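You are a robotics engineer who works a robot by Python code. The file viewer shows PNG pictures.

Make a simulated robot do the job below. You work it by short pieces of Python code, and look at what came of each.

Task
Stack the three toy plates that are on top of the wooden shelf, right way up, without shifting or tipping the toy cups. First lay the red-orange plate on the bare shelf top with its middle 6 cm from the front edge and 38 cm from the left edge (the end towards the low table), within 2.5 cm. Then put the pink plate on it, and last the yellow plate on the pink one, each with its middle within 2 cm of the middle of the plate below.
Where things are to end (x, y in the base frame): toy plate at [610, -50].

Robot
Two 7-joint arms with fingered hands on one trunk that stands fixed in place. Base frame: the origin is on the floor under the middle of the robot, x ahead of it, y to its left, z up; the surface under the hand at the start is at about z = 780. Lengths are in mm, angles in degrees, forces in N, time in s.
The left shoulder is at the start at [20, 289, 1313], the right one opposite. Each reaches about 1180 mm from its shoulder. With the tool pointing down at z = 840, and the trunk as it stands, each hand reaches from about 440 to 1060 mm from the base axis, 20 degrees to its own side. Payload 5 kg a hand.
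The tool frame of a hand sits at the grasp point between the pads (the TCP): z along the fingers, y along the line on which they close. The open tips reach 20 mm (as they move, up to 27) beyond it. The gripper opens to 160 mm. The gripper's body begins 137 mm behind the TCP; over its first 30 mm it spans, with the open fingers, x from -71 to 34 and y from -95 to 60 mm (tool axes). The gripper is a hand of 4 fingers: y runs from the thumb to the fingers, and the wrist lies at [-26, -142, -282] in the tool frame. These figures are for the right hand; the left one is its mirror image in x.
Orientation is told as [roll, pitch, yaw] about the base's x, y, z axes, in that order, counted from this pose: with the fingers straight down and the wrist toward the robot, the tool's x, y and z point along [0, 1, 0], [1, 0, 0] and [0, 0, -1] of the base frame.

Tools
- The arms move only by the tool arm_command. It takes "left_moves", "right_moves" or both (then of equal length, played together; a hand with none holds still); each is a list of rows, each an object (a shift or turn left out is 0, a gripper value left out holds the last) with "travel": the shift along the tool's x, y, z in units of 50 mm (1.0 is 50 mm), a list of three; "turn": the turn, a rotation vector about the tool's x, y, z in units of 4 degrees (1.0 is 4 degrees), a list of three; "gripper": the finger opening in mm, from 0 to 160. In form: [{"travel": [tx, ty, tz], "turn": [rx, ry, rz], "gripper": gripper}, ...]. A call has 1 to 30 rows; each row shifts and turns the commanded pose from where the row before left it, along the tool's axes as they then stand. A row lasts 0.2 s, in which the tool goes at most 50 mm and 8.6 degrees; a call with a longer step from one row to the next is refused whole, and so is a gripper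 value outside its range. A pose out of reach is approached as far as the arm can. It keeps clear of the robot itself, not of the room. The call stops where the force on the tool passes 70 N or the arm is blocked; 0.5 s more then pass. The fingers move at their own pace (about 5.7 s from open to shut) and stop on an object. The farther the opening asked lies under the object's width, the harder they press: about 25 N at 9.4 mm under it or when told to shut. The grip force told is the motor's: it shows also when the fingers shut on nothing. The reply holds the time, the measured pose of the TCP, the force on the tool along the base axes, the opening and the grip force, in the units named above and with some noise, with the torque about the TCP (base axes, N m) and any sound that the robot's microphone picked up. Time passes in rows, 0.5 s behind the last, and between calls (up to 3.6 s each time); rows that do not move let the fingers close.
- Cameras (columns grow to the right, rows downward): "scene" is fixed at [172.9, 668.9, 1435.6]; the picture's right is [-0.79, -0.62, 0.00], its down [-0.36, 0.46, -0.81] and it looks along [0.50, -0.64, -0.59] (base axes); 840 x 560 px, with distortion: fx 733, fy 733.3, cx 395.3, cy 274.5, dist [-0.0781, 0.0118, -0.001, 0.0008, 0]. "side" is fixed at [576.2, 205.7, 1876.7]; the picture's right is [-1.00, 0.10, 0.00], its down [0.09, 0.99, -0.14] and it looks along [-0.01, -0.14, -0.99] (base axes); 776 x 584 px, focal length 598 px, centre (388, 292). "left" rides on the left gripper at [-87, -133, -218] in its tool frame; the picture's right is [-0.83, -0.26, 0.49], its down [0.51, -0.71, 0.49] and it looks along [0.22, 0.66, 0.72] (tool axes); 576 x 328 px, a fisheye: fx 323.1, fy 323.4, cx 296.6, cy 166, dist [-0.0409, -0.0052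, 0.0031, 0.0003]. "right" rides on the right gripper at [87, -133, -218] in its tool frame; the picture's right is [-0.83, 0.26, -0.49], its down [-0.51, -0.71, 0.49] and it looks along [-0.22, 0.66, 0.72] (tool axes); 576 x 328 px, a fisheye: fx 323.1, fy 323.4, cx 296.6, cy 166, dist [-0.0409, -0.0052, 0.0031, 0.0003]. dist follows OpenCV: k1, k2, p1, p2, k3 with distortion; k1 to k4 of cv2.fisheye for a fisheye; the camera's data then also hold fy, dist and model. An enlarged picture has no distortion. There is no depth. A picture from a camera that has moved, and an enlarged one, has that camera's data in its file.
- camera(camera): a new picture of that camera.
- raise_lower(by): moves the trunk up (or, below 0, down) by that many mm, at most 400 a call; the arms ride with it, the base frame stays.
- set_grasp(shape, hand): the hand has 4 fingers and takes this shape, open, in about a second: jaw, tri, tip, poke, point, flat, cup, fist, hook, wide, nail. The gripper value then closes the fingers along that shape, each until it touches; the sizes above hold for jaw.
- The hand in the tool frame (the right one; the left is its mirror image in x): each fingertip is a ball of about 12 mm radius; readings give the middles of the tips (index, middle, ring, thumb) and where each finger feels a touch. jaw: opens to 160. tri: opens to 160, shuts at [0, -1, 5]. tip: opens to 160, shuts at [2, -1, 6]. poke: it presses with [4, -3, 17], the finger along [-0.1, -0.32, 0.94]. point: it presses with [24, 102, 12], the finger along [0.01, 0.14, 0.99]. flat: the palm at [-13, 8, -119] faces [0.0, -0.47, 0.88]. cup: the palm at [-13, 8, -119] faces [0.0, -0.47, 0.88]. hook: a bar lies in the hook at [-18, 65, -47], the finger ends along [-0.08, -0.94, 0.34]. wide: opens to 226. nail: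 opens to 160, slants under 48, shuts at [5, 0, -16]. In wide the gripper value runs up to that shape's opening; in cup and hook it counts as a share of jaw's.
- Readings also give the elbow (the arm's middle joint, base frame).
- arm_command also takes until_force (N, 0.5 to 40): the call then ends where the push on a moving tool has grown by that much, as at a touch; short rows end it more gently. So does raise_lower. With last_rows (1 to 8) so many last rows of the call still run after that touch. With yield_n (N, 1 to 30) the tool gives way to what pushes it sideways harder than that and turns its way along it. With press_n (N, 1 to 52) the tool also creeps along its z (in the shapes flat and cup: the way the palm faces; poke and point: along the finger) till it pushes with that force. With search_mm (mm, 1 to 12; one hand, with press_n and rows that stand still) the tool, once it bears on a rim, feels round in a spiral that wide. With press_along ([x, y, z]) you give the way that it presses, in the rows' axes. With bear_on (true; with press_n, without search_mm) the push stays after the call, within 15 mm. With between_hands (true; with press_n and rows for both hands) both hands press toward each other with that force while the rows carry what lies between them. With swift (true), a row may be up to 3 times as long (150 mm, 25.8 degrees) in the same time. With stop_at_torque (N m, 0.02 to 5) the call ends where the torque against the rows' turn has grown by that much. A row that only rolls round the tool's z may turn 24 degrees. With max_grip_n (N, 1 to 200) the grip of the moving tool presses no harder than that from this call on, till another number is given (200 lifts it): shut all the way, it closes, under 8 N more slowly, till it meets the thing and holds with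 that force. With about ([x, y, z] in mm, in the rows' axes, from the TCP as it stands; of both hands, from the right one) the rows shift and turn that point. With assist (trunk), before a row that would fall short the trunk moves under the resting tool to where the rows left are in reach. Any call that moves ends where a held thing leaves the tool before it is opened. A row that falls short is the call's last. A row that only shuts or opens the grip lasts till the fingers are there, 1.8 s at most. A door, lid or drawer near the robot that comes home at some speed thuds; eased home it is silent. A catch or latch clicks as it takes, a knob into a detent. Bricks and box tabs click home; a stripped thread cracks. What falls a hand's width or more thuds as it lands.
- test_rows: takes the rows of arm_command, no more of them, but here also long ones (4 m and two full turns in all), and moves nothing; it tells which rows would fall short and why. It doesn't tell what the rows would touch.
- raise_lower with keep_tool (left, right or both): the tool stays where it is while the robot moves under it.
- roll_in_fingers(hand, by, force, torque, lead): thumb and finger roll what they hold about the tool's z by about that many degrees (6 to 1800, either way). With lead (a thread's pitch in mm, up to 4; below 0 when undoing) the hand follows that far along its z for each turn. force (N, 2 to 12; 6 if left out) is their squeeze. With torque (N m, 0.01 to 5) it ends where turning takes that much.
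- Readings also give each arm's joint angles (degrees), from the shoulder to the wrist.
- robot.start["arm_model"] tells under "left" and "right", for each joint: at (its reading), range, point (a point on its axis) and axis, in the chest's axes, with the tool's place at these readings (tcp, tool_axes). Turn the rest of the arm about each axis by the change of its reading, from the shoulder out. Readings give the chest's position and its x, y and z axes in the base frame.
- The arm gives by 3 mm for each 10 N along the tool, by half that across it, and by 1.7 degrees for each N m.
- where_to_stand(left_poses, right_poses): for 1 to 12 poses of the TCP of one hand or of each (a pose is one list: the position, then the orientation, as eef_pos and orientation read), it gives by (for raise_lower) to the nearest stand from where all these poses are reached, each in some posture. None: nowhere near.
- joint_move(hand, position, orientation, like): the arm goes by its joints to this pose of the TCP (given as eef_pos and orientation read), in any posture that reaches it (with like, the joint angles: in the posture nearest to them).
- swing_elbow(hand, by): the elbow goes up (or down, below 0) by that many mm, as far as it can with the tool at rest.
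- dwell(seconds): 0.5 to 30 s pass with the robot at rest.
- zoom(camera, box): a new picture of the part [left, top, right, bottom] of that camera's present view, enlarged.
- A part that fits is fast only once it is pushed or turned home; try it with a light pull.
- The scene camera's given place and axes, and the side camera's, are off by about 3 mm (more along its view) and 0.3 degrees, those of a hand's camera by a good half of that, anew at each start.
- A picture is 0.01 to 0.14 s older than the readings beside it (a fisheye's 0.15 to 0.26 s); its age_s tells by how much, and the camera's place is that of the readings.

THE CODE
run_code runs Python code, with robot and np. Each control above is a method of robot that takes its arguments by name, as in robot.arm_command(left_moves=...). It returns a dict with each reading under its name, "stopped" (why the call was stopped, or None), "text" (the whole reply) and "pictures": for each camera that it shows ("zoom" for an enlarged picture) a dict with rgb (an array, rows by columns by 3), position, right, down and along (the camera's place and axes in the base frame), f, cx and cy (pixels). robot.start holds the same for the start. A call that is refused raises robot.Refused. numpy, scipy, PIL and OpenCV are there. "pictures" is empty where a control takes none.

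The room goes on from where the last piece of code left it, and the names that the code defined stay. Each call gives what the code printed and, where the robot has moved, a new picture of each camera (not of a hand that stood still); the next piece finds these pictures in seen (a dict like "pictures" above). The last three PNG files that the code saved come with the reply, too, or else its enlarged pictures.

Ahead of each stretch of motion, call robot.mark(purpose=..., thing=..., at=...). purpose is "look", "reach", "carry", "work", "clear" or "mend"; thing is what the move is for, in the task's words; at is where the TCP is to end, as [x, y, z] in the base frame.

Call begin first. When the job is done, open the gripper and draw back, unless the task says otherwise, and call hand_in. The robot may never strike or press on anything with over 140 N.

Request:
begin()

```text
The code runs in /workdir/runs/start0.
time: 0.0
left_eef_pos: [723.5, 389.8, 1028.0]
left_orientation: [-0.2, 0.1, 0.1]
left_ft_force: [0.4, 0.5, -0.5]
left_torque: [-0.01, -0.04, 0.0]
left_grip_width: 159.6
left_grip_force: 0.0
left_shape: jaw
left_fingertips: [[-10.9, 91.7, 4.7], [18.5, 91.9, 5.7], [48.1, 93.0, 0.4], [0.3, -93.0, 3.5]]
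left_joint angles: [142.7, 14.7, -4.6, 107.6, -11.6, 2.8, -3.8]
left_elbow: [310.7, 408.3, 1636.7]
right_eef_pos: [716.6, -180.7, 1022.0]
right_orientation: [-0.1, 0.0, 0.0]
right_ft_force: [-0.3, -0.3, 0.2]
right_torque: [0.0, 0.01, 0.01]
right_grip_width: 159.8
right_grip_force: 0.1
right_shape: jaw
right_fingertips: [[11.2, 90.9, 4.7], [-18.6, 91.8, 5.4], [-48.2, 92.7, -0.4], [-0.1, -93.0, 3.3]]
right_joint angles: [142.5, -8.7, 4.1, 110.0, 17.9, 5.3, -8.4]
right_elbow: [314.9, -217.7, 1641.8]
trunk travel left (down, up): [-315.0, 375.0]
chest position: [10.6, 2.5, 1311.9]
chest axes: [[1.0, 0.0, -0.0079], [0.0, 1.0, -0.0015], [0.0079, 0.0015, 1.0]]
at 0 s; pictures: scene, right, left, side
```

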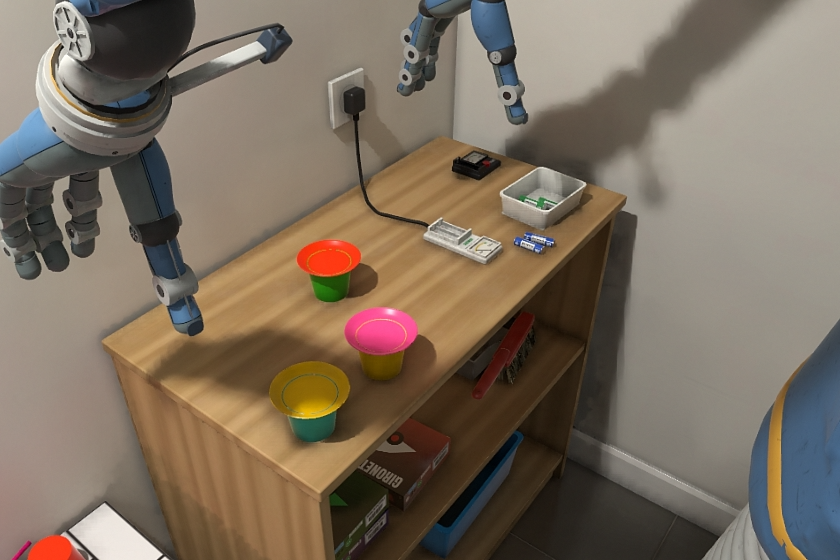

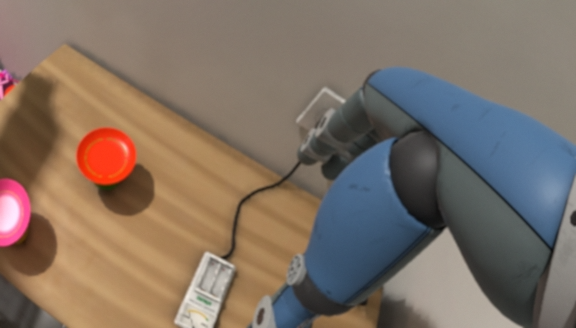

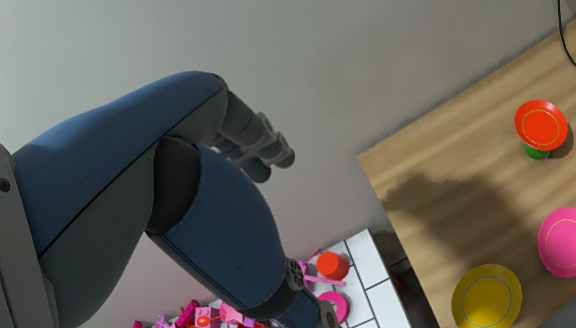

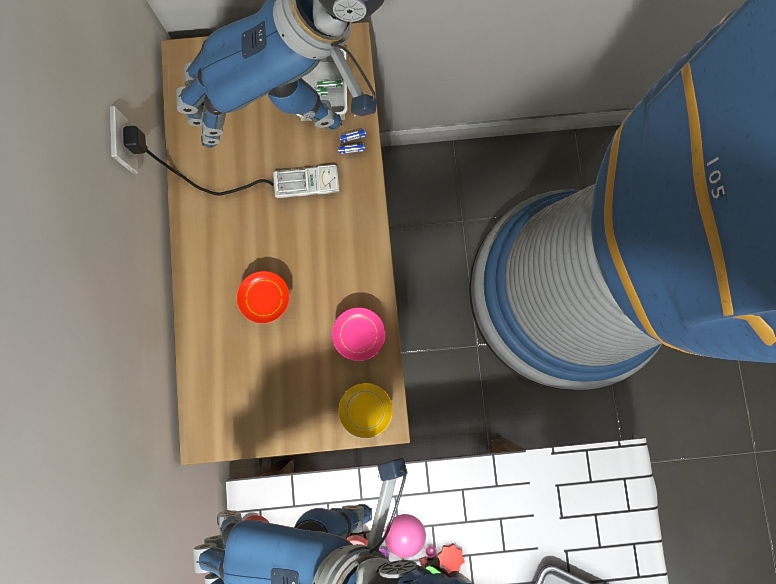

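```python
from PIL import Image
import cv2, json
S=robot.start
print(S.keys())
for k,v in S['pictures'].items():
    print(k,{a:(b if a!='rgb' else b.shape) for a,b in v.items()})
print(S['arm_model'])
z1=robot.zoom(camera='scene',box=[250,220,460,460])
z2=robot.zoom(camera='side',box=[220,250,430,460])
for z in (z1,z2):
    print({a:(b if a!='rgb' else b.shape) for a,b in z['pictures']['zoom'].items()})
```

```text
dict_keys(['stopped', 'text', 'time', 'left_eef_pos', 'left_orientation', 'left_ft_force', 'left_torque', 'left_grip_width', 'left_grip_force', 'left_shape', 'left_fingertips', 'left_joint angles', 'left_elbow', 'right_eef_pos', 'right_orientation', 'right_ft_force', 'right_torque', 'right_grip_width', 'right_grip_force', 'right_shape', 'right_fingertips', 'right_joint angles', 'right_elbow', 'trunk travel left (down, up)', 'chest position', 'chest axes', 'pictures', 'arm_model'])
scene {'position': array([ 172.9,  668.9, 1435.6]), 'right': array([-0.7875, -0.6163,  0.    ]), 'down': array([-0.3607,  0.4609, -0.8108]), 'along': array([ 0.4997, -0.6385, -0.5853]), 'f': 733.0, 'cx': 395.3, 'cy': 274.5, 'fy': 733.3, 'dist': array([-0.0781,  0.0118, -0.001 ,  0.0008,  0.    ]), 'model': 'radial', 'age_s': 0.024, 'rgb': (560, 840, 3)}
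right {'position': array([ 584.9,  -92.8, 1241. ]), 'right': array([ 0.259 , -0.8343,  0.4867]), 'down': array([-0.7095, -0.5063, -0.4902]), 'along': array([ 0.6554, -0.2183, -0.723 ]), 'f': 323.1, 'cx': 296.6, 'cy': 166.0, 'fy': 323.4, 'dist': array([-0.0409, -0.0052,  0.0031,  0.0003]), 'model': 'fisheye', 'age_s': 0.189, 'rgb': (328, 576, 3)}
left {'position': array([ 591.4,  302.5, 1246.1]), 'right': array([-0.2606, -0.8341, -0.4862]), 'down': array([-0.7106,  0.5066, -0.4883]), 'along': array([ 0.6535,  0.2183, -0.7248]), 'f': 323.1, 'cx': 296.6, 'cy': 166.0, 'fy': 323.4, 'dist': array([-0.0409, -0.0052,  0.0031,  0.0003]), 'model': 'fisheye', 'age_s': 0.221, 'rgb': (328, 576, 3)}
side {'position': array([ 576.2,  205.7, 1876.7]), 'right': array([-0.9955,  0.095 ,  0.    ]), 'down': array([ 0.0941,  0.9861, -0.1372]), 'along': array([-0.013 , -0.1366, -0.9905]), 'f': 598.0, 'cx': 388.0, 'cy': 292.0, 'age_s': 0.018, 'rgb': (584, 776, 3)}
{'left': {'at': [142.72, 14.74, -4.61, 107.6, -11.64, 2.85, -3.8], 'range': [[-66.0, 170.0], [-23.0, 147.0], [-147.0, 147.0], [2.0, 144.0], [-164.0, 164.0], [-115.0, 115.0], [-172.0, 172.0]], 'point': [[9.6, 206.2, 1.3], [9.6, 287.0, 1.5], [87.4, 321.0, 105.4], [296.0, 403.1, 326.6], [399.2, 412.0, 237.5], [560.2, 411.6, 7.6], [593.9, 411.7, -35.9]], 'axis': [[0.0, -1.0, -0.0015], [-0.8005, -0.0009, 0.5994], [-0.5796, -0.2533, -0.7745], [-0.2164, 0.9642, -0.1534], [-0.5736, 0.0016, 0.8191], [0.0525, -0.9979, 0.0387], [-0.6135, -0.0017, 0.7897]], 'slides': [False, False, False, False, False, False, False], 'tcp': [706.7, 385.8, -272.3], 'tool_axes': [[-0.0003, 1.0, 0.0019], [0.9999, 0.0002, 0.0147], [0.0147, 0.0019, -0.9999]]}, 'right': {'at': [142.5, -8.66, 4.06, 110.02, 17.91, 5.35, -8.42], 'range': [[-66.0, 170.0], [-23.0, 147.0],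 [-147.0, 147.0], [2.0, 144.0], [-164.0, 164.0], [-115.0, 115.0], [-172.0, 172.0]], 'point': [[9.6, -210.3, 0.7], [9.6, -291.1, 0.6], [89.5, -271.0, 106.5], [303.3, -221.8, 332.4], [403.2, -214.1, 239.6], [554.2, -209.7, 3.0], [587.9, -209.6, -40.4]], 'axis': [[0.0, -1.0, -0.0015], [0.7982, 0.0009, -0.6025], [0.5956, 0.1494, 0.7893], [-0.147, 0.9862, -0.0758], [0.5381, 0.0154, -0.8428], [-0.1153, -0.9891, -0.0918], [0.6135, 0.0017, -0.7897]], 'slides': [False, False, False, False, False, False, False], 'tcp': [700.8, -182.7, -276.8], 'tool_axes': [[-0.0003, 1.0, 0.002], [0.9999, 0.0002, 0.0147], [0.0147, 0.002, -0.9999]]}}
{'position': array([ 172.9,  668.9, 1435.6]), 'right': array([-0.7875, -0.6163,  0.    ]), 'down': array([-0.3607,  0.4609, -0.8108]), 'along': array([ 0.4997, -0.6385, -0.5853]), 'f': 1710.4, 'cx': 515.1, 'cy': 127.3, 'age_s': 0.024, 'rgb': (564, 840, 3)}
{'position': array([ 576.2,  205.7, 1876.7]), 'right': array([-0.9955,  0.095 ,  0.    ]), 'down': array([ 0.0941,  0.9861, -0.1372]), 'along': array([-0.013 , -0.1366, -0.9905]), 'f': 1663.1, 'cx': 563.2, 'cy': 116.8, 'age_s': 0.018, 'rgb': (584, 776, 3)}
at 0 s; pictures: 002_zoom.png, 003_zoom.png
```

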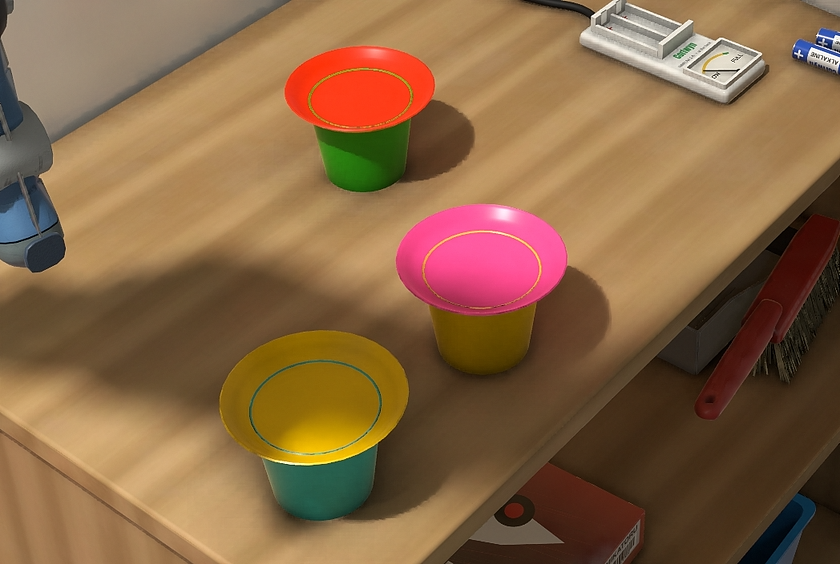

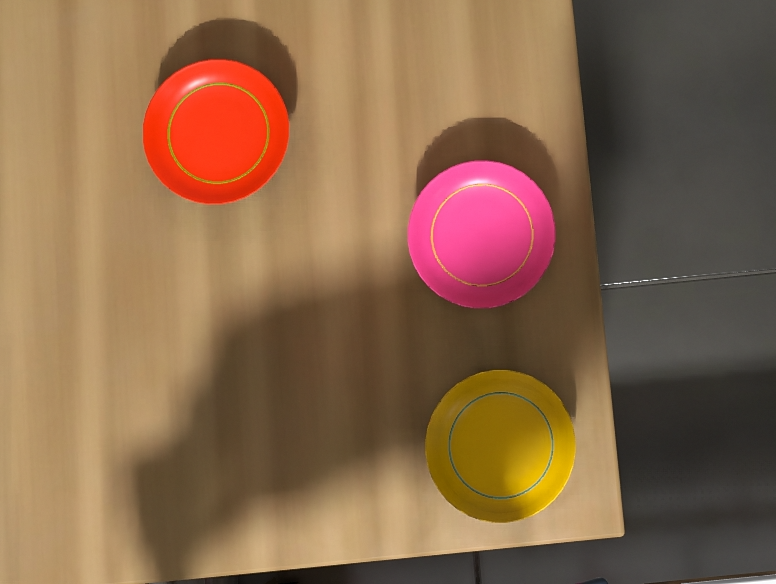

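```python
def proj(c,P):
    P=np.atleast_2d(np.array(P,float))-c['position']
    x=P@c['right'];y=P@c['down'];z=P@c['along']
    a=x/z;b=y/z
    m=c.get('model')
    if m=='radial':
        k1,k2,p1,p2,k3=c['dist'];r2=a*a+b*b
        s=1+k1*r2+k2*r2**2+k3*r2**3
        a,b=a*s+2*p1*a*b+p2*(r2+2*a*a), b*s+p1*(r2+2*b*b)+2*p2*a*b
    elif m=='fisheye':
        r=np.hypot(x,y);th=np.arctan2(r,z);k=c['dist']
        td=th*(1+k[0]*th**2+k[1]*th**4+k[2]*th**6+k[3]*th**8)
        a=x/r*td;b=y/r*td
    return np.c_[c['cx']+c['f']*a,c['cy']+c.get('fy',c['f'])*b]
def ray(c,uv):
    uv=np.atleast_2d(np.array(uv,float))
    K=np.array([[c['f'],0,c['cx']],[0,c.get('fy',c['f']),c['cy']],[0,0,1]])
    m=c.get('model')
    if m=='radial': n=cv2.undistortPoints(uv[:,None],K,np.array(c['dist']))[:,0]
    elif m=='fisheye': n=cv2.fisheye.undistortPoints(uv[:,None],K,np.array(c['dist']))[:,0]
    else: n=(uv-[c['cx'],c['cy']])/c['f']
    d=n[:,:1]*c['right']+n[:,1:]*c['down']+c['along']
    return d/np.linalg.norm(d,axis=1,keepdims=True)
def onz(c,uv,z):
    d=ray(c,uv);t=(z-c['position'][2])/d[:,2]
    return c['position']+d*t[:,None]
def tri(obs):
    A=np.zeros((3,3));b=np.zeros(3)
    for c,uv in obs:
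        d=ray(c,uv)[0];M=np.eye(3)-np.outer(d,d);A+=M;b+=M@c['position']
    P=np.linalg.solve(A,b)
    return P,[np.round(proj(c,P)[0]-uv,1) for c,uv in obs]
np.set_printoptions(precision=1,suppress=True)
P0=S['pictures'];sc=P0['scene'];sd=P0['side']
print('FL',tri([(sc,(321,493)),(sd,(409.5,442.5))]))
print('BL',tri([(sc,(102,341)),(sd,(181,464)),(P0['left'],(357,156)),(P0['right'],(67,43))]))
print('FR',tri([(sc,(627,197)),(sd,(368,23))]))
print('BR',tri([(sc,(443,137)),(sd,(162,41))]))
Z1=z1['pictures']['zoom'];Z2=z2['pictures']['zoom']
print(tri([(Z1,(360,88)),(Z2,(216,131))]),tri([(Z1,(482,259)),(Z2,(481,234))]),tri([(Z1,(314,397)),(Z2,(500,446))]))
print(tri([(Z1,(360,98)),(Z2,(218,133))]),tri([(Z1,(482,269)),(Z2,(482,235))]),tri([(Z1,(315,407)),(Z2,(501,445))]))
zs={}
for n,b in dict(red=[270,225,390,310],pink=[310,295,450,390],yel=[240,350,385,450]).items():
    zs[n]=robot.zoom(camera='scene',box=b)['pictures']['zoom']
```

```text
FL (array([547.2, 326.4, 782. ]), [array([-2.8,  0.1]), array([ 1.1, -1.3])])
BL (array([960.1, 326. , 777.1]), [array([-2.5, -0.1]), array([-0.7, -0.9]), array([ 0.7, -1.5]), array([-1.8,  1.4])])
FR (array([ 548.6, -481.1,  785.2]), [array([-1.1,  0.2]), array([ 0.8, -0.7])])
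BR (array([ 953.9, -484.1,  782.2]), [array([-1.4,  0.1]), array([ 1., -1.])])
(array([778.8,  50.6, 844.1]), [array([-2.4,  0.1]), array([ 1.5, -1.7])]) (array([619. , 130.4, 844.2]), [array([-3.4,  0.2]), array([ 2. , -2.1])]) (array([619. , 260.3, 843.3]), [array([-3.8,  0.1]), array([ 1.9, -2.3])])
(array([779.1,  50.9, 836.7]), [array([-2.4,  0.1]), array([ 1.5, -1.7])]) (array([618.8, 130.7, 837.5]), [array([-3.2,  0.2]), array([ 1.9, -2. ])]) (array([618.8, 260.2, 836.6]), [array([-3.4,  0.1]), array([ 1.7, -2. ])])
at 0 s; pictures: 004_zoom.png, 005_zoom.png, 006_zoom.png
```

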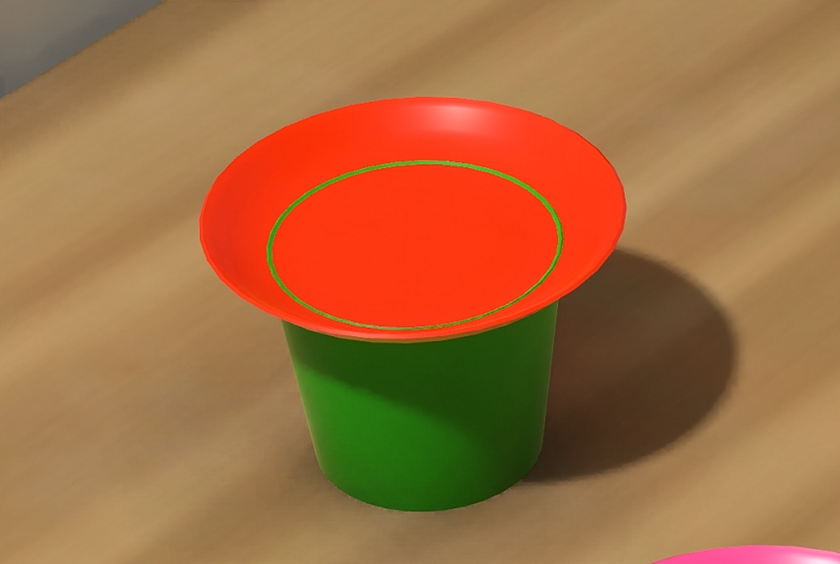

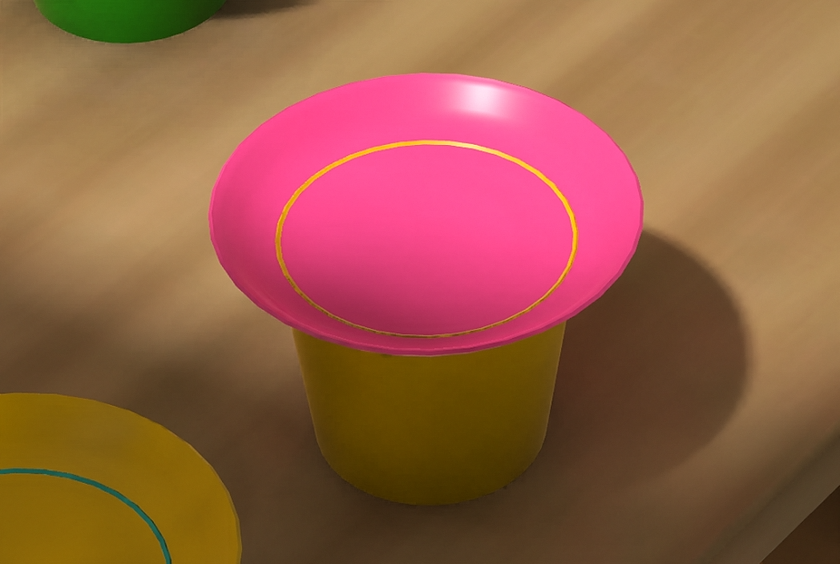

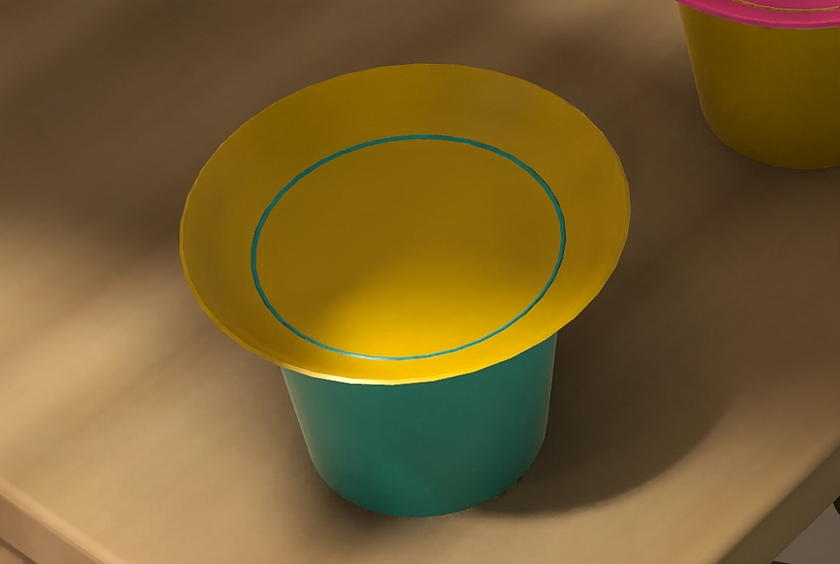

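```python
from scipy.optimize import least_squares
a=robot.zoom(camera='scene',box=[380,0,560,135])
b=robot.zoom(camera='scene',box=[0,180,230,345])
c=robot.zoom(camera='side',box=[160,30,380,170])
```

```text
at 0 s; pictures: 007_zoom.png, 008_zoom.png, 009_zoom.png
```

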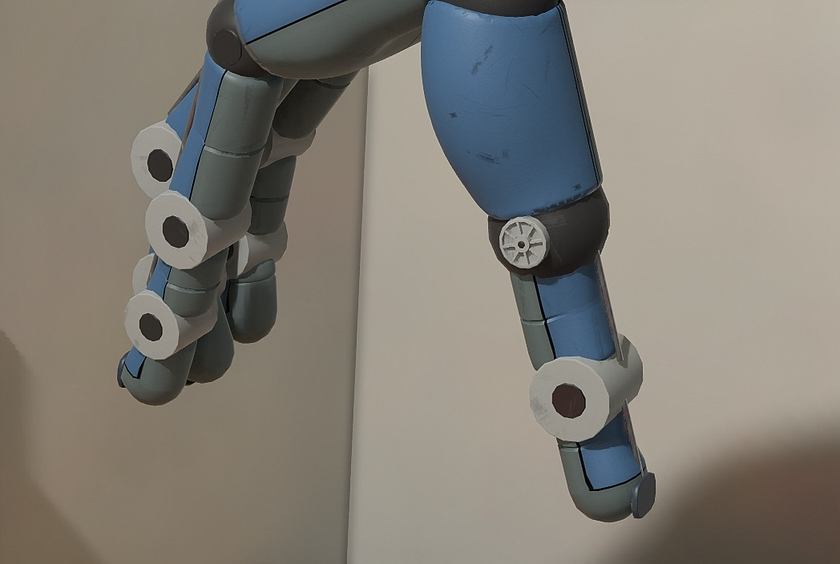

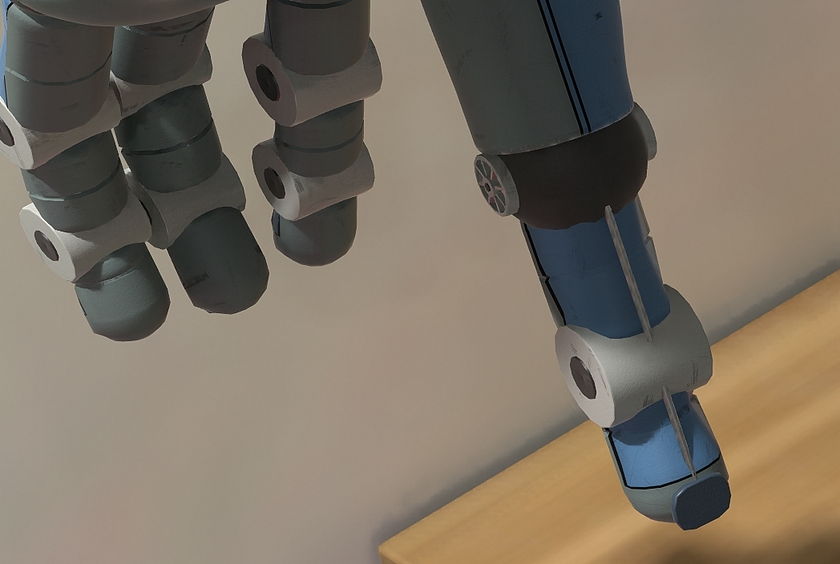

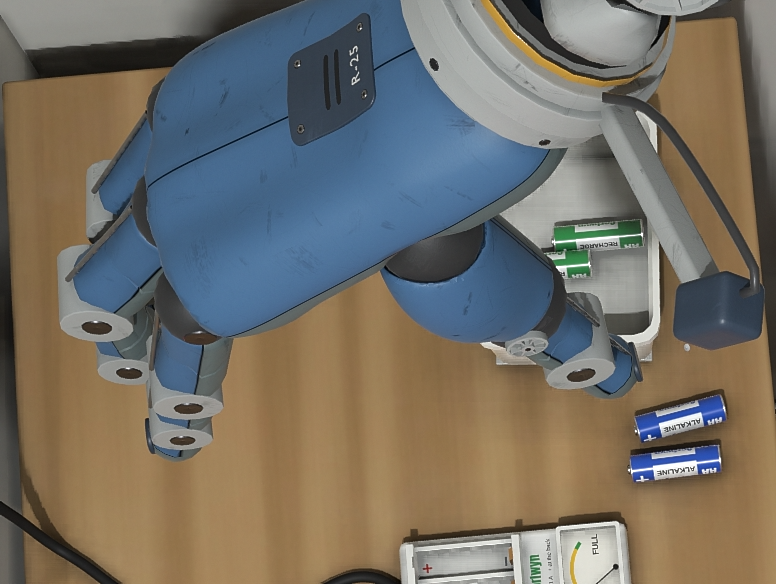

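```python
from scipy.spatial.transform import Rotation as Rot
from scipy.ndimage import map_coordinates, gaussian_filter
guess=dict(red=[779,50.6,843,46],pink=[619,130.4,843,46],yel=[619,260.3,843,46])
def circ(g,n=90,r=None):
    t=np.linspace(0,2*np.pi,n,endpoint=False);r=g[3] if r is None else r
    return np.c_[g[0]+r*np.cos(t),g[1]+r*np.sin(t),np.full(n,g[2])]
def zoomat(cam,c,g,m=1.5):
    uv=proj(c,circ(g));lo=uv.min(0);hi=uv.max(0);ce=(lo+hi)/2;h=(hi-lo)/2*m
    H,W=c['rgb'].shape[:2]
    box=[max(0,ce[0]-h[0]),max(0,ce[1]-h[1]),min(W,ce[0]+h[0]),min(H,ce[1]+h[1])]
    return robot.zoom(camera=cam,box=[int(v) for v in box])['pictures']['zoom']
def edges(c,g,w=8,n=90):
    im=gaussian_filter(c['rgb'].astype(float),(1,1,0));H,W=im.shape[:2]
    rs=np.arange(g[3]-w,g[3]+w,0.1);out=[]
    for t in np.linspace(0,2*np.pi,n,endpoint=False):
        P=np.c_[g[0]+rs*np.cos(t),g[1]+rs*np.sin(t),np.full(len(rs),g[2])]
        uv=proj(c,P)
        if (uv<2).any() or (uv[:,0]>W-3).any() or (uv[:,1]>H-3).any(): continue
        v=np.stack([map_coordinates(im[...,k],[uv[:,1],uv[:,0]],order=1) for k in range(3)],1)
        if v.sum(1).min()<10: continue
        d=np.linalg.norm(v[8:]-v[:-8],axis=1);i=d.argmax()+4
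        out.append(uv[i])
    return np.array(out)
def fit1(c,e,g):
    P=onz(c,e,g[2])
    r=least_squares(lambda p:np.hypot(P[:,0]-p[0],P[:,1]-p[1])-p[2],[g[0],g[1],g[3]],loss='cauchy',f_scale=0.4)
    return r.x,np.abs(r.fun)<1.0
obs=[]
for n,g in guess.items():
    for cam in ['scene','side','left','right']:
        c=P0[cam];uv=proj(c,g[:3])[0];H,W=c['rgb'].shape[:2]
        if not(0<uv[0]<W and 0<uv[1]<H): continue
        z=zoomat(cam,c,g)
        e=edges(z,g);p,ok=fit1(z,e,g)
        print(n,cam,p,ok.sum(),len(e))
        obs.append((n,cam,z,e[ok]))
Image.fromarray(obs[3][2]['rgb']).save('a.png')
```

```text
red scene [779.8  47.7  45.9] 72 90
red side [780.3  51.5  45.9] 90 90
red left [776.7  52.3  45.7] 88 90
red right [780.   50.5  45.7] 90 90
pink scene [619.6 127.3  46. ] 90 90
pink side [620.3 131.4  45.9] 90 90
pink left [617.1 131.7  45.8] 63 63
pink right [620.4 130.4  45.9] 54 54
yel scene [618.9 257.7  45.9] 90 90
yel side [620.2 261.4  45.9] 90 90
yel left [617.  261.7  46. ] 90 90
at 0 s; pictures: a.png
```

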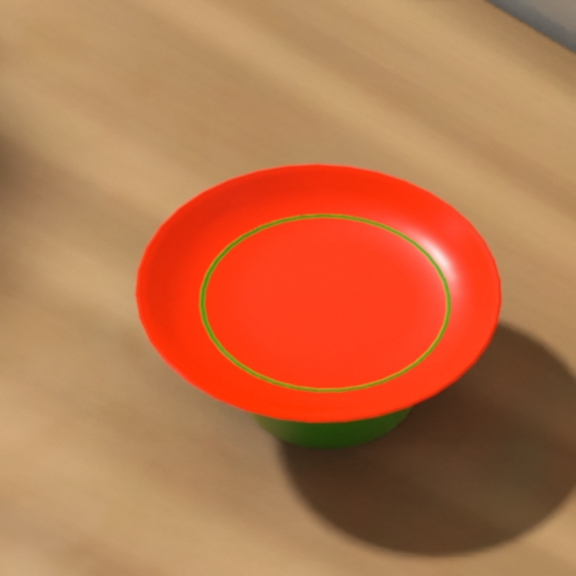

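```python
R0=np.array([[0,1,0],[1,0,0],[0,0,-1.]]).T
def Rof(o): return Rot.from_euler('xyz',o,degrees=True).as_matrix()@R0
def show(r):
    for k in ['stopped','time','right_eef_pos','right_orientation','right_ft_force','right_torque','right_grip_width','right_grip_force','right_fingertips']:
        print(k,r.get(k))
    print('tips base\n',tips(r))
    print([l for l in r['text'].split('\n') if any(w in l for w in ('touch','sound','mean','short','heard'))])
def tips(r): return np.array(r['right_eef_pos'])+np.array(r['right_fingertips'])@Rof(r['right_orientation']).T
def bez(ctrl,n=400):
    t=np.linspace(0,1,n)[:,None];P=[np.array(c,float)[None] for c in ctrl]
    while len(P)>1: P=[(1-t)*a+t*b for a,b in zip(P[:-1],P[1:])]
    return P[0]
def timed(C,n):
    s=np.r_[0,np.cumsum(np.linalg.norm(np.diff(C,axis=0),axis=1))]
    u=np.arange(1,n+1)/n;q=(1-np.cos(np.pi*u))/2*s[-1]
    return np.stack([np.interp(q,s,C[:,k]) for k in range(3)],1),q/s[-1]
def mkrows(r,pts,fr=None,ori=None,grip=None):
    p=np.array(r['right_eef_pos'],float);Ra=Rof(r['right_orientation']);R=Ra
    rv=np.zeros(3) if ori is None else Rot.from_matrix(Ra.T@Rof(ori)).as_rotvec()
    rows=[]
    for i,q in enumerate(pts):
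        Rn=Ra@Rot.from_rotvec(rv*(fr[i] if fr is not None else (i+1)/len(pts))).as_matrix()
        row=dict(travel=(R.T@(q-p)/50).tolist(),turn=(np.degrees(Rot.from_matrix(R.T@Rn).as_rotvec())/4).tolist())
        g=grip[i] if isinstance(grip,(list,np.ndarray)) else grip
        if g is not None: row['gripper']=float(g)
        rows.append(row);p=q;R=Rn
    return rows
robot.mark(purpose='reach',thing='red-orange plate',at=[779.5,53,858])
r=robot.set_grasp(shape='tri',hand='right');show(r)
p=np.array(r['right_eef_pos'])
pts,fr=timed(bez([p,[775,45,1000],[779.5,53,895]]),11)
rows=mkrows(r,pts,fr,[0,0,0],110)
t=robot.test_rows(right_moves=rows);print(t['text'])
```

```text
stopped None
time 0.9
right_eef_pos [716.3, -180.9, 1021.9]
right_orientation [-0.2, 0.0, 0.0]
right_ft_force [0.4, 0.6, 1.1]
right_torque [-0.02, 0.02, 0.02]
right_grip_width 157.7
right_grip_force 0.1
right_fingertips [[14.8, 91.2, 5.1], [-16.5, 92.0, 5.6], [-45.0, -11.4, -83.3], [-0.1, -93.0, 3.3]]
tips base
 [[ 807.5 -166.1 1016.7]
 [ 808.3 -197.4 1016.4]
 [ 704.9 -225.6 1105.4]
 [ 623.3 -181.  1018.6]]
[]
every row is in reach
right fingertips at the last pose, as now bent (base frame): [[870.0, 69.0, 894.0], [871.0, 38.0, 893.0], [768.0, 8.0, 983.0], [686.0, 54.0, 896.0]]
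at 1 s; pictures: scene, side
```

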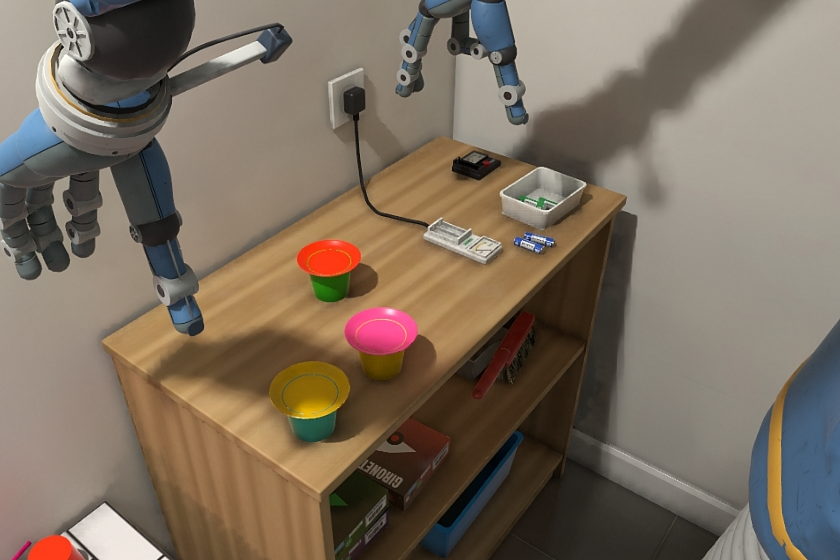

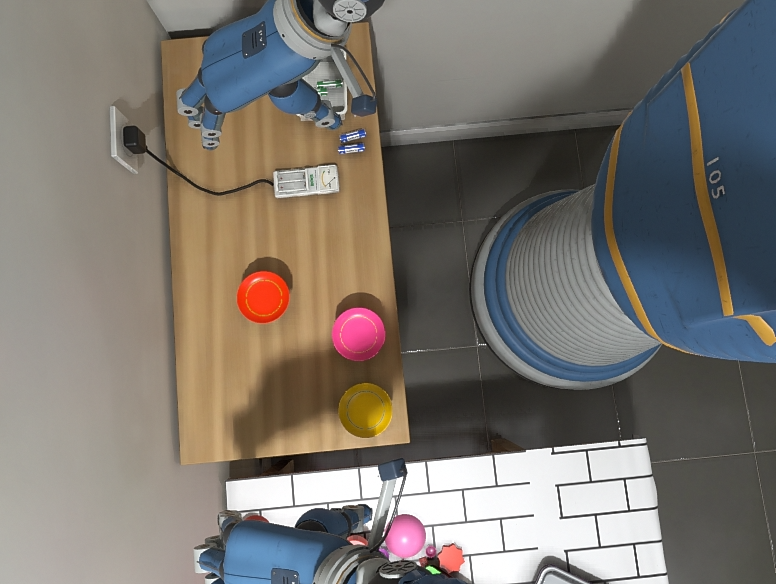

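```python
p=np.array(r['right_eef_pos'])
pts,fr=timed(bez([p,[775,43,1000],[779.5,51,892]]),11)
r=robot.arm_command(right_moves=mkrows(r,pts,fr,[0,0,0],108));show(r)
zz=robot.zoom(camera='scene',box=[250,160,420,310])['pictures']['zoom']
def overlay(c,r,name,extra=[]):
    im=c['rgb'].copy()
    for P in tips(r):
        uv=proj(c,P)[0];rad=12*c['f']/((P-c['position'])@c['along'])
        cv2.circle(im,(int(round(uv[0])),int(round(uv[1]))),int(round(rad)),(0,255,255),1)
    for g in extra:
        cv2.polylines(im,[np.round(proj(c,circ(g))).astype(np.int32)],True,(255,255,255),1)
    Image.fromarray(im).save(name)
overlay(zz,r,'a.png',[[779.5,50.5,843,45.9]])
zr=robot.camera(camera='right')['pictures']['right']
g=[779.5,50.5,843,45.9]
z=zoomat('right',zr,g,2.0);overlay(z,r,'b.png',[g])
e=edges(z,g,4);print(fit1(z,e,g))
```

```text
stopped None
time 7.2
right_eef_pos [779.3, 51.8, 894.2]
right_orientation [0.2, 0.0, -0.1]
right_ft_force [-0.1, 0.7, -0.3]
right_torque [0.04, -0.01, 0.03]
right_grip_width 105.7
right_grip_force 0.1
right_fingertips [[14.4, 65.5, 6.2], [-14.7, 65.5, 6.2], [-45.0, -10.9, -87.9], [1.2, -67.3, 4.4]]
tips base
 [[844.8  66.1 888.1]
 [844.8  37.  887.9]
 [768.3   6.5 981.9]
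 [712.   53.1 889.8]]
[]
(array([779.3,  49.9,  46. ]), array([ True,  True,  True,  True,  True,  True,  True,  True,  True,
        True,  True,  True,  True,  True,  True,  True,  True,  True,
        True,  True,  True,  True,  True,  True,  True,  True,  True,
        True,  True,  True,  True,  True,  True,  True,  True,  True,
        True,  True,  True,  True,  True,  True,  True,  True,  True,
        True, False,  True, False,  True, False, False,  True,  True,
       False, False, False, False, False, False, False,  True, False,
       False, False,  True, False, False, False, False, False, False,
       False, False, False,  True,  True,  True,  True,  True,  True,
        True,  True,  True,  True,  True,  True,  True,  True,  True]))
at 7 s; pictures: scene, right, side, a.png, b.png
```

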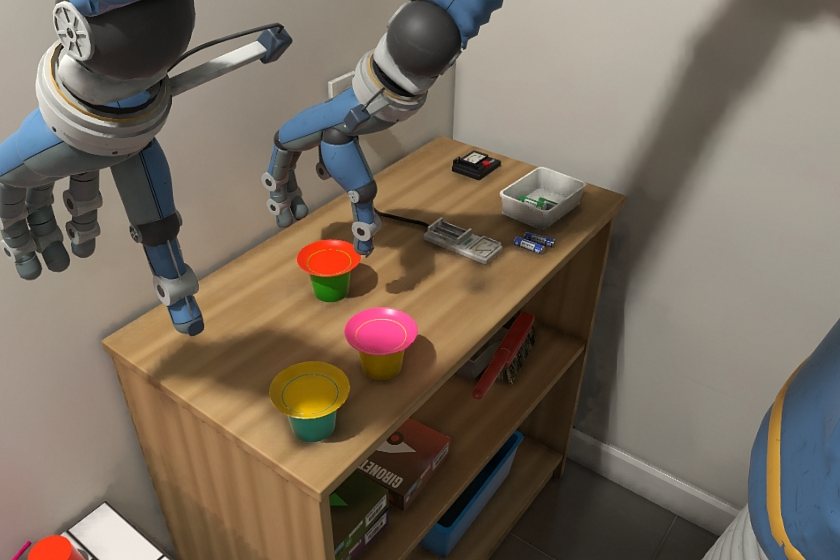

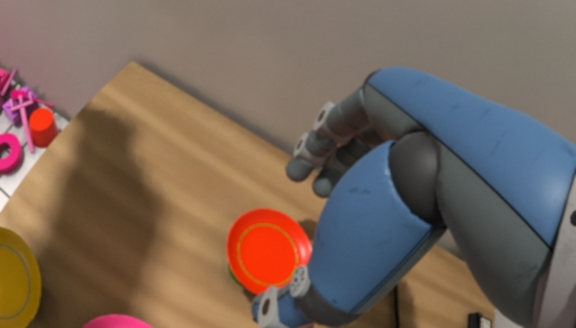

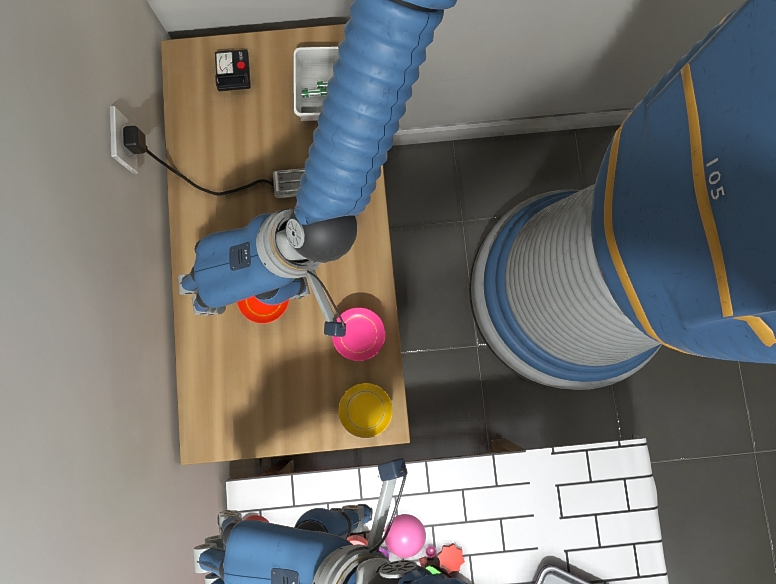

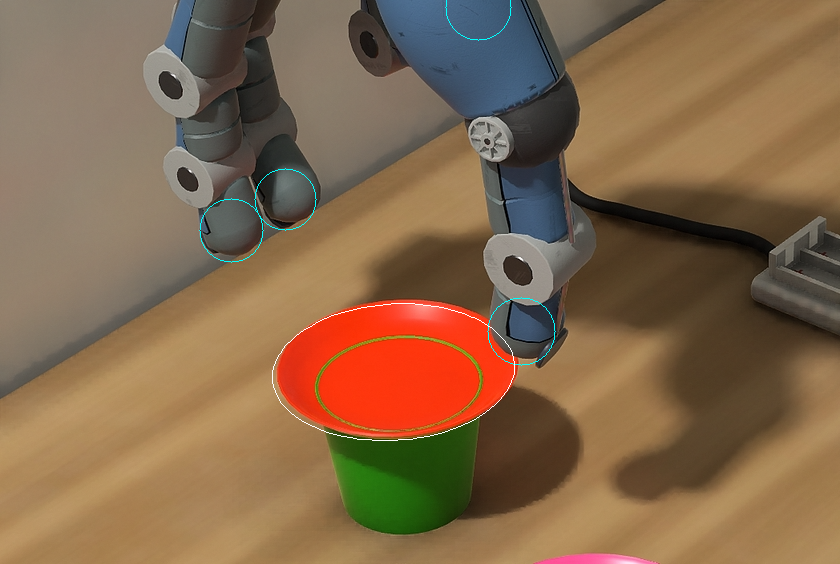

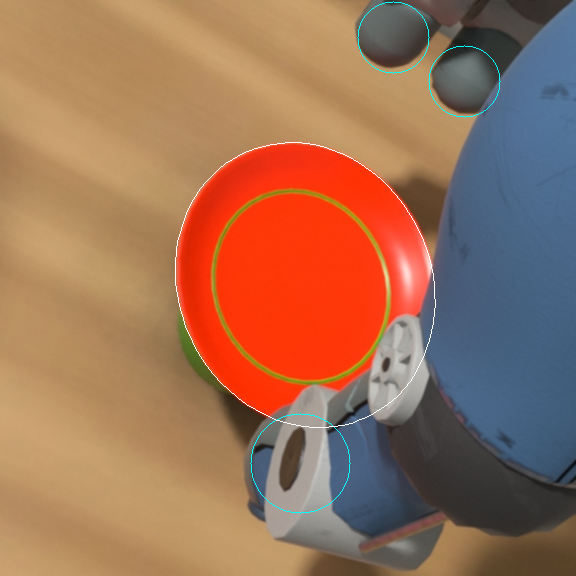

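```python
robot.mark(purpose='reach',thing='red-orange plate',at=[778.6,50,850])
p=np.array(r['right_eef_pos'])
pts,fr=timed(bez([p,[778.6,50,850]]),5)
r=robot.arm_command(right_moves=mkrows(r,pts,fr,[0,0,0],103));show(r)
zz=robot.zoom(camera='scene',box=[260,200,410,310])['pictures']['zoom']
overlay(zz,r,'a.png')
zr=robot.camera(camera='right')['pictures']['right']
z=zoomat('right',zr,g,2.0);overlay(z,r,'b.png',[g])
e=edges(z,g,4);print(fit1(z,e,g)[0])
```

```text
stopped None
time 8.8
right_eef_pos [779.1, 50.5, 852.1]
right_orientation [0.2, 0.1, -0.1]
right_ft_force [-0.2, -0.1, -0.3]
right_torque [0.0, -0.03, 0.03]
right_grip_width 104.6
right_grip_force 0.2
right_fingertips [[15.4, 63.8, 6.3], [-14.9, 64.5, 5.3], [-45.0, -10.9, -87.9], [1.0, -65.3, 5.1]]
tips base
 [[842.9  65.8 845.7]
 [843.6  35.5 846.6]
 [768.3   5.2 939.9]
 [713.8  51.6 847.1]]
[]
[777.6  51.9  45.6]
at 9 s; pictures: scene, right, side, a.png, b.png
```

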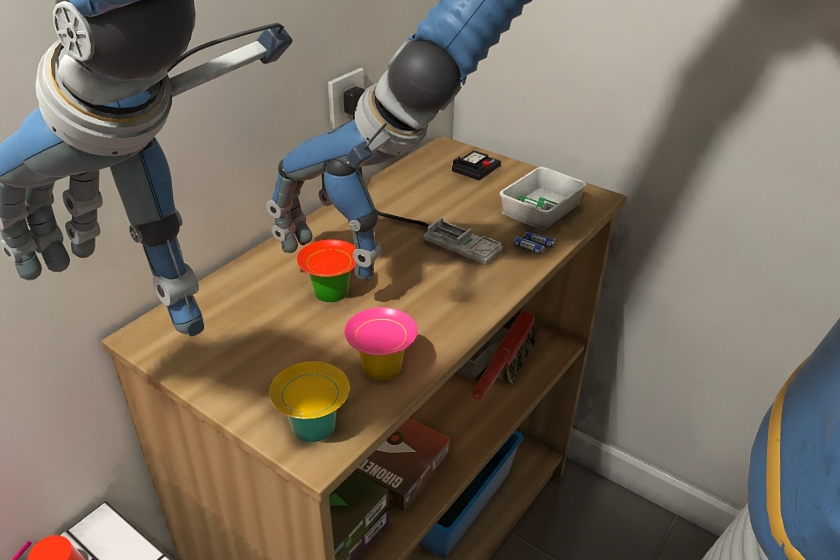

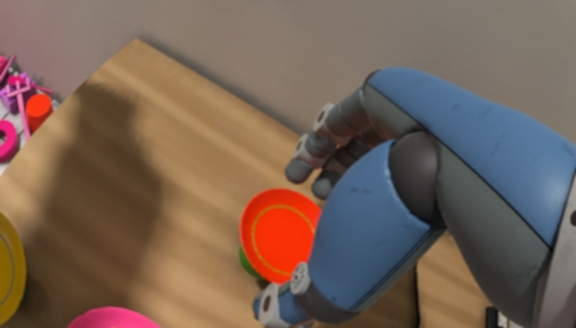

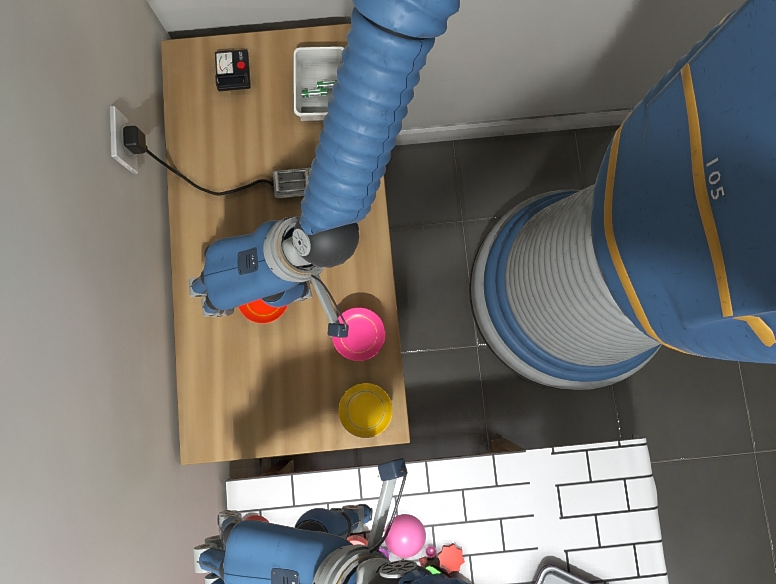

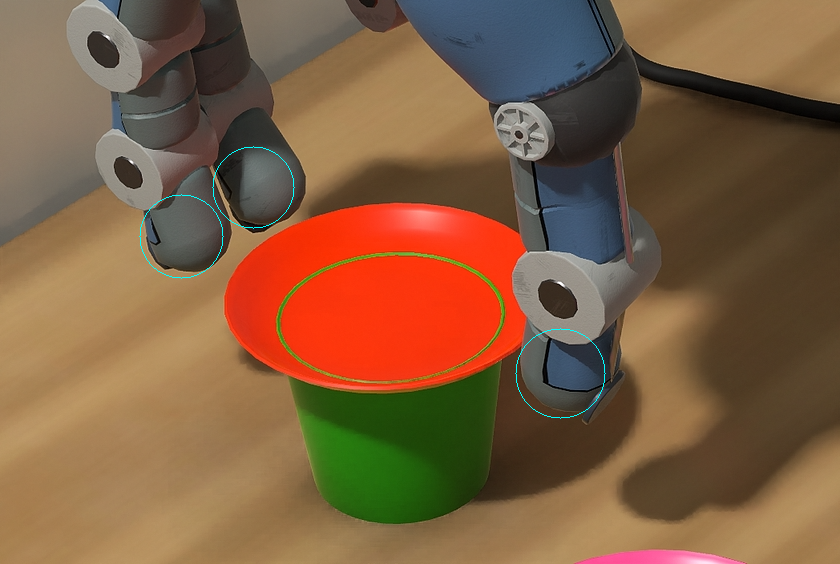

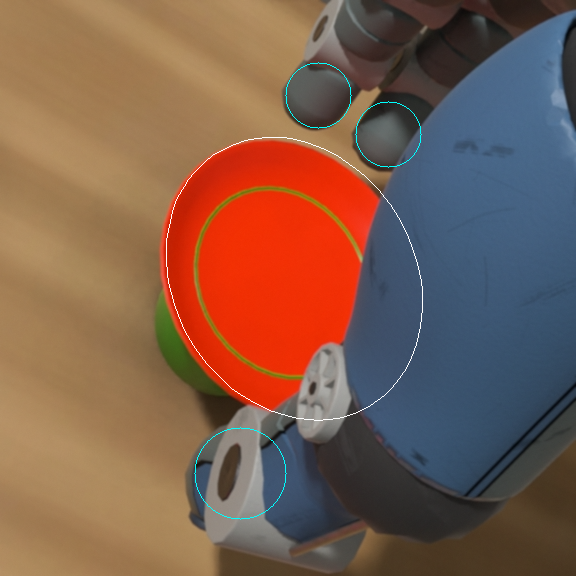

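```python
rows=[dict(travel=[0,0,2.2/50],gripper=100)]+[dict(gripper=0)]*2
r=robot.arm_command(right_moves=rows,max_grip_n=5);show(r);print(r['text'])
zz=robot.zoom(camera='scene',box=[260,200,410,310])['pictures']['zoom']
overlay(zz,r,'a.png')
zr=robot.camera(camera='right')['pictures']['right']
z=zoomat('right',zr,g,2.0);overlay(z,r,'b.png',[g])
e=edges(z,g,4);print(fit1(z,e,g)[0])
e=edges(zz,g,6);print(fit1(zz,e,g)[0])
```

```text
stopped None
time 11.0
right_eef_pos [777.5, 51.4, 850.8]
right_orientation [0.2, 0.1, -0.1]
right_ft_force [0.5, 0.0, 0.8]
right_torque [0.01, 0.0, -0.01]
right_grip_width 81.1
right_grip_force 4.6
right_fingertips [[15.9, 50.6, 6.8], [-15.8, 50.7, 5.6], [-45.1, -10.3, -99.2], [0.5, -57.4, 4.8]]
tips base
 [[828.1  67.2 844. ]
 [828.2  35.5 845.1]
 [767.3   6.  949.9]
 [720.1  52.  846.1]]
['left_mean force: [-0.1, -0.04, -0.15]', 'right_mean force: [0.12, 0.0, 1.02]', 'right_touch: [[11.4, 41.1, 7.7], [-12.7, 41.5, 7.5], -, [-0.2, -45.6, 9.0]]']
time: 11.0
left_eef_pos: [723.2, 389.7, 1027.9]
left_orientation: [-0.2, 0.1, 0.1]
left_ft_force: [0.4, 0.5, -0.1]
left_mean force: [-0.1, -0.04, -0.15]
left_torque: [-0.04, 0.01, -0.04]
left_grip_width: 159.6
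left_grip_force: 0.1
left_shape: jaw
left_fingertips: [[-10.9, 91.7, 4.7], [18.5, 91.9, 5.7], [48.1, 93.0, 0.4], [0.3, -93.0, 3.5]]
left_joint angles: [142.9, 14.6, -4.6, 107.8, -11.6, 2.9, -3.7]
left_elbow: [307.2, 405.1, 1640.6]
right_eef_pos: [777.5, 51.4, 850.8]
right_orientation: [0.2, 0.1, -0.1]
right_ft_force: [0.5, 0.0, 0.8]
right_mean force: [0.12, 0.0, 1.02]
right_torque: [0.01, 0.0, -0.01]
right_grip_width: 81.1
right_grip_force: 4.6
right_shape: tri
right_fingertips: [[15.9, 50.6, 6.8], [-15.8, 50.7, 5.6], [-45.1, -10.3, -99.2], [0.5, -57.4, 4.8]]
right_touch: [[11.4, 41.1, 7.7], [-12.7, 41.5, 7.5], -, [-0.2, -45.6, 9.0]]
right_joint angles: [109.6, -8.1, 32.5, 80.1, 73.2, 34.7, -73.1]
right_elbow: [443.8, -208.8, 1433.0]
right joints allow a turn about the tool's z of: [70.0, -100.0]
trunk travel left (down, up): [-315.0, 375.0]
chest position: [11.5, 2.0, 1312.7]
chest axes: [[1.0, 0.0, -0.0085], [0.0, 1.0, -0.0025], [0.0085, 0.0025, 1.0]]
[776.5  51.3  46.1]
[778.   47.4  46.6]
at 11 s; pictures: scene, right, side, a.png, b.png
```

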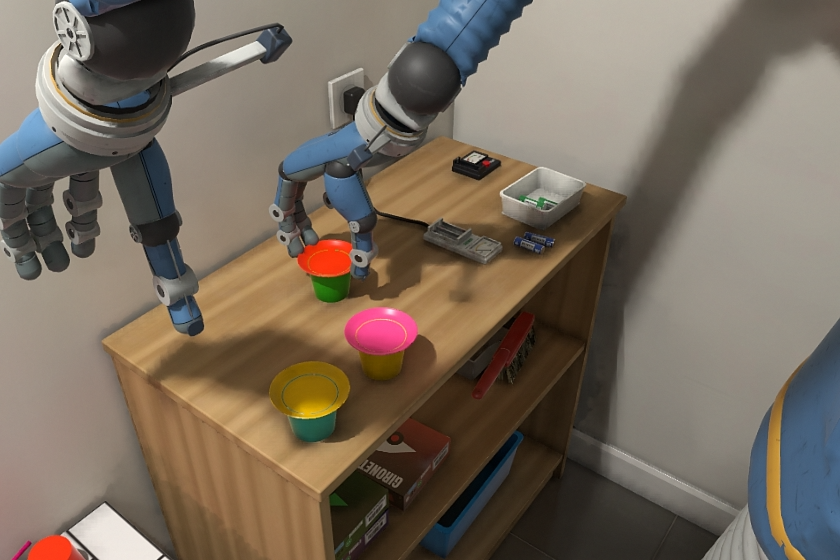

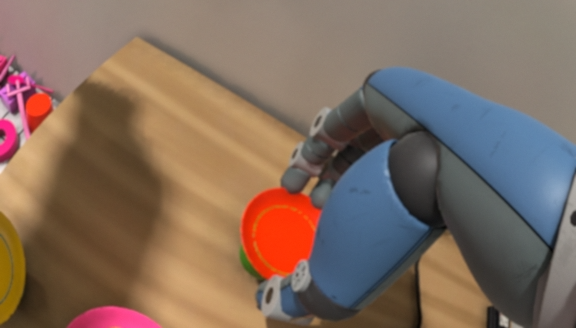

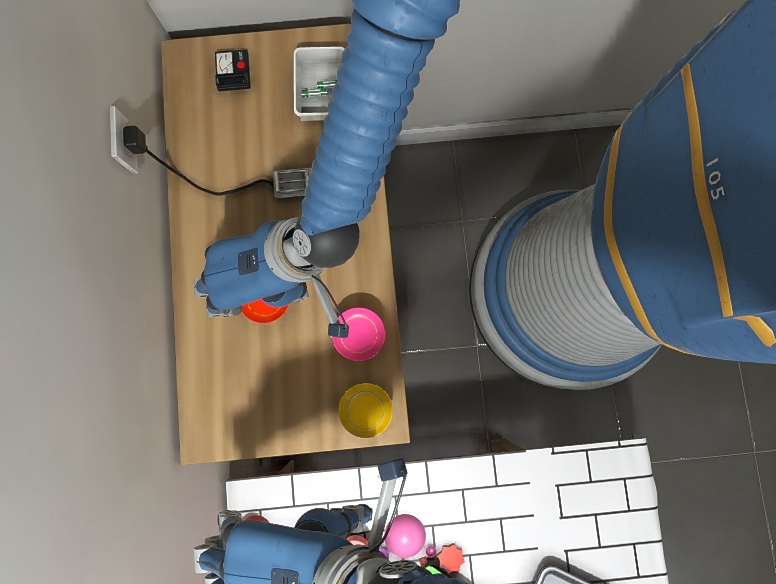

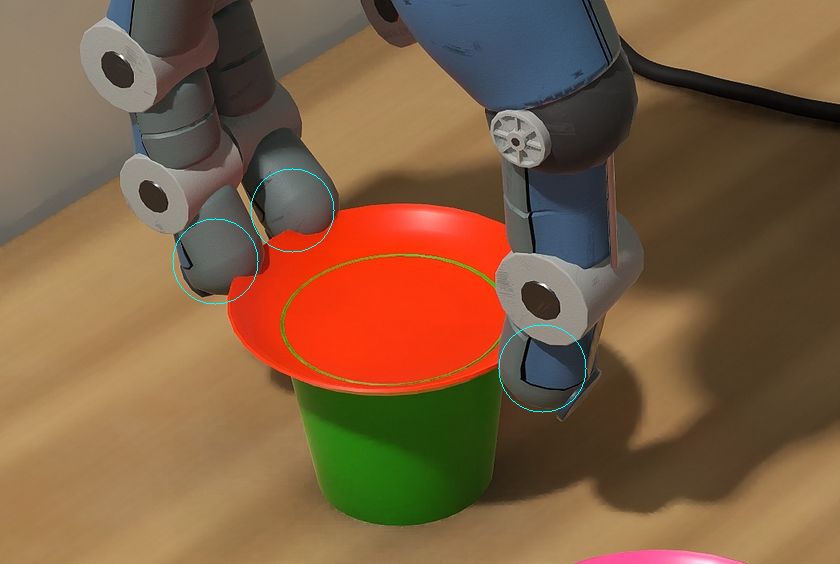

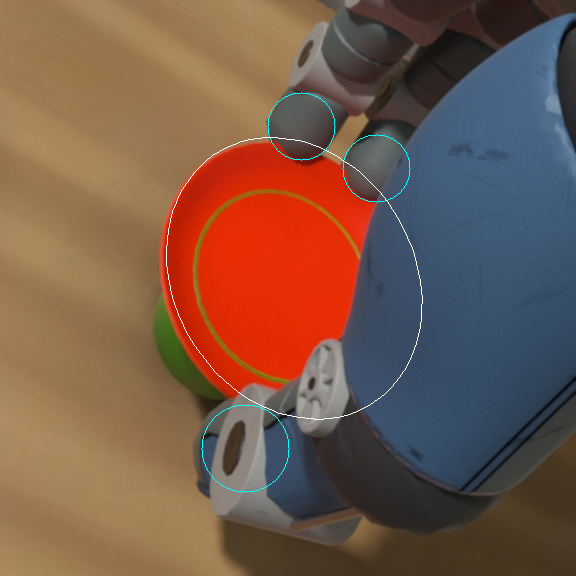

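```python
robot.mark(purpose='carry',thing='red-orange plate',at=[611,-50,799])
p=np.array(r['right_eef_pos'])
pts,fr=timed(bez([p,p+[0,0,32]]),6)
r=robot.arm_command(right_moves=mkrows(r,pts,fr));show(r)
zz=robot.zoom(camera='scene',box=[260,190,410,310])['pictures']['zoom']
overlay(zz,r,'a.png')
```

```text
stopped None
time 12.6
right_eef_pos [777.3, 49.6, 880.8]
right_orientation [0.2, 0.1, -0.1]
right_ft_force [-0.1, -0.4, 0.0]
right_torque [0.0, 0.02, 0.02]
right_grip_width 81.2
right_grip_force 4.3
right_fingertips [[15.9, 50.6, 6.8], [-15.8, 50.7, 5.6], [-44.8, -8.6, -99.8], [0.5, -57.4, 4.8]]
tips base
 [[827.9  65.4 874. ]
 [828.   33.7 875.1]
 [768.8   4.5 980.5]
 [719.9  50.2 876.1]]
['right_touch: [[12.1, 40.9, 7.8], [-11.9, 40.9, 7.8], -, [0.6, -45.7, 9.5]]']
at 13 s; pictures: scene, right, side, a.png
```

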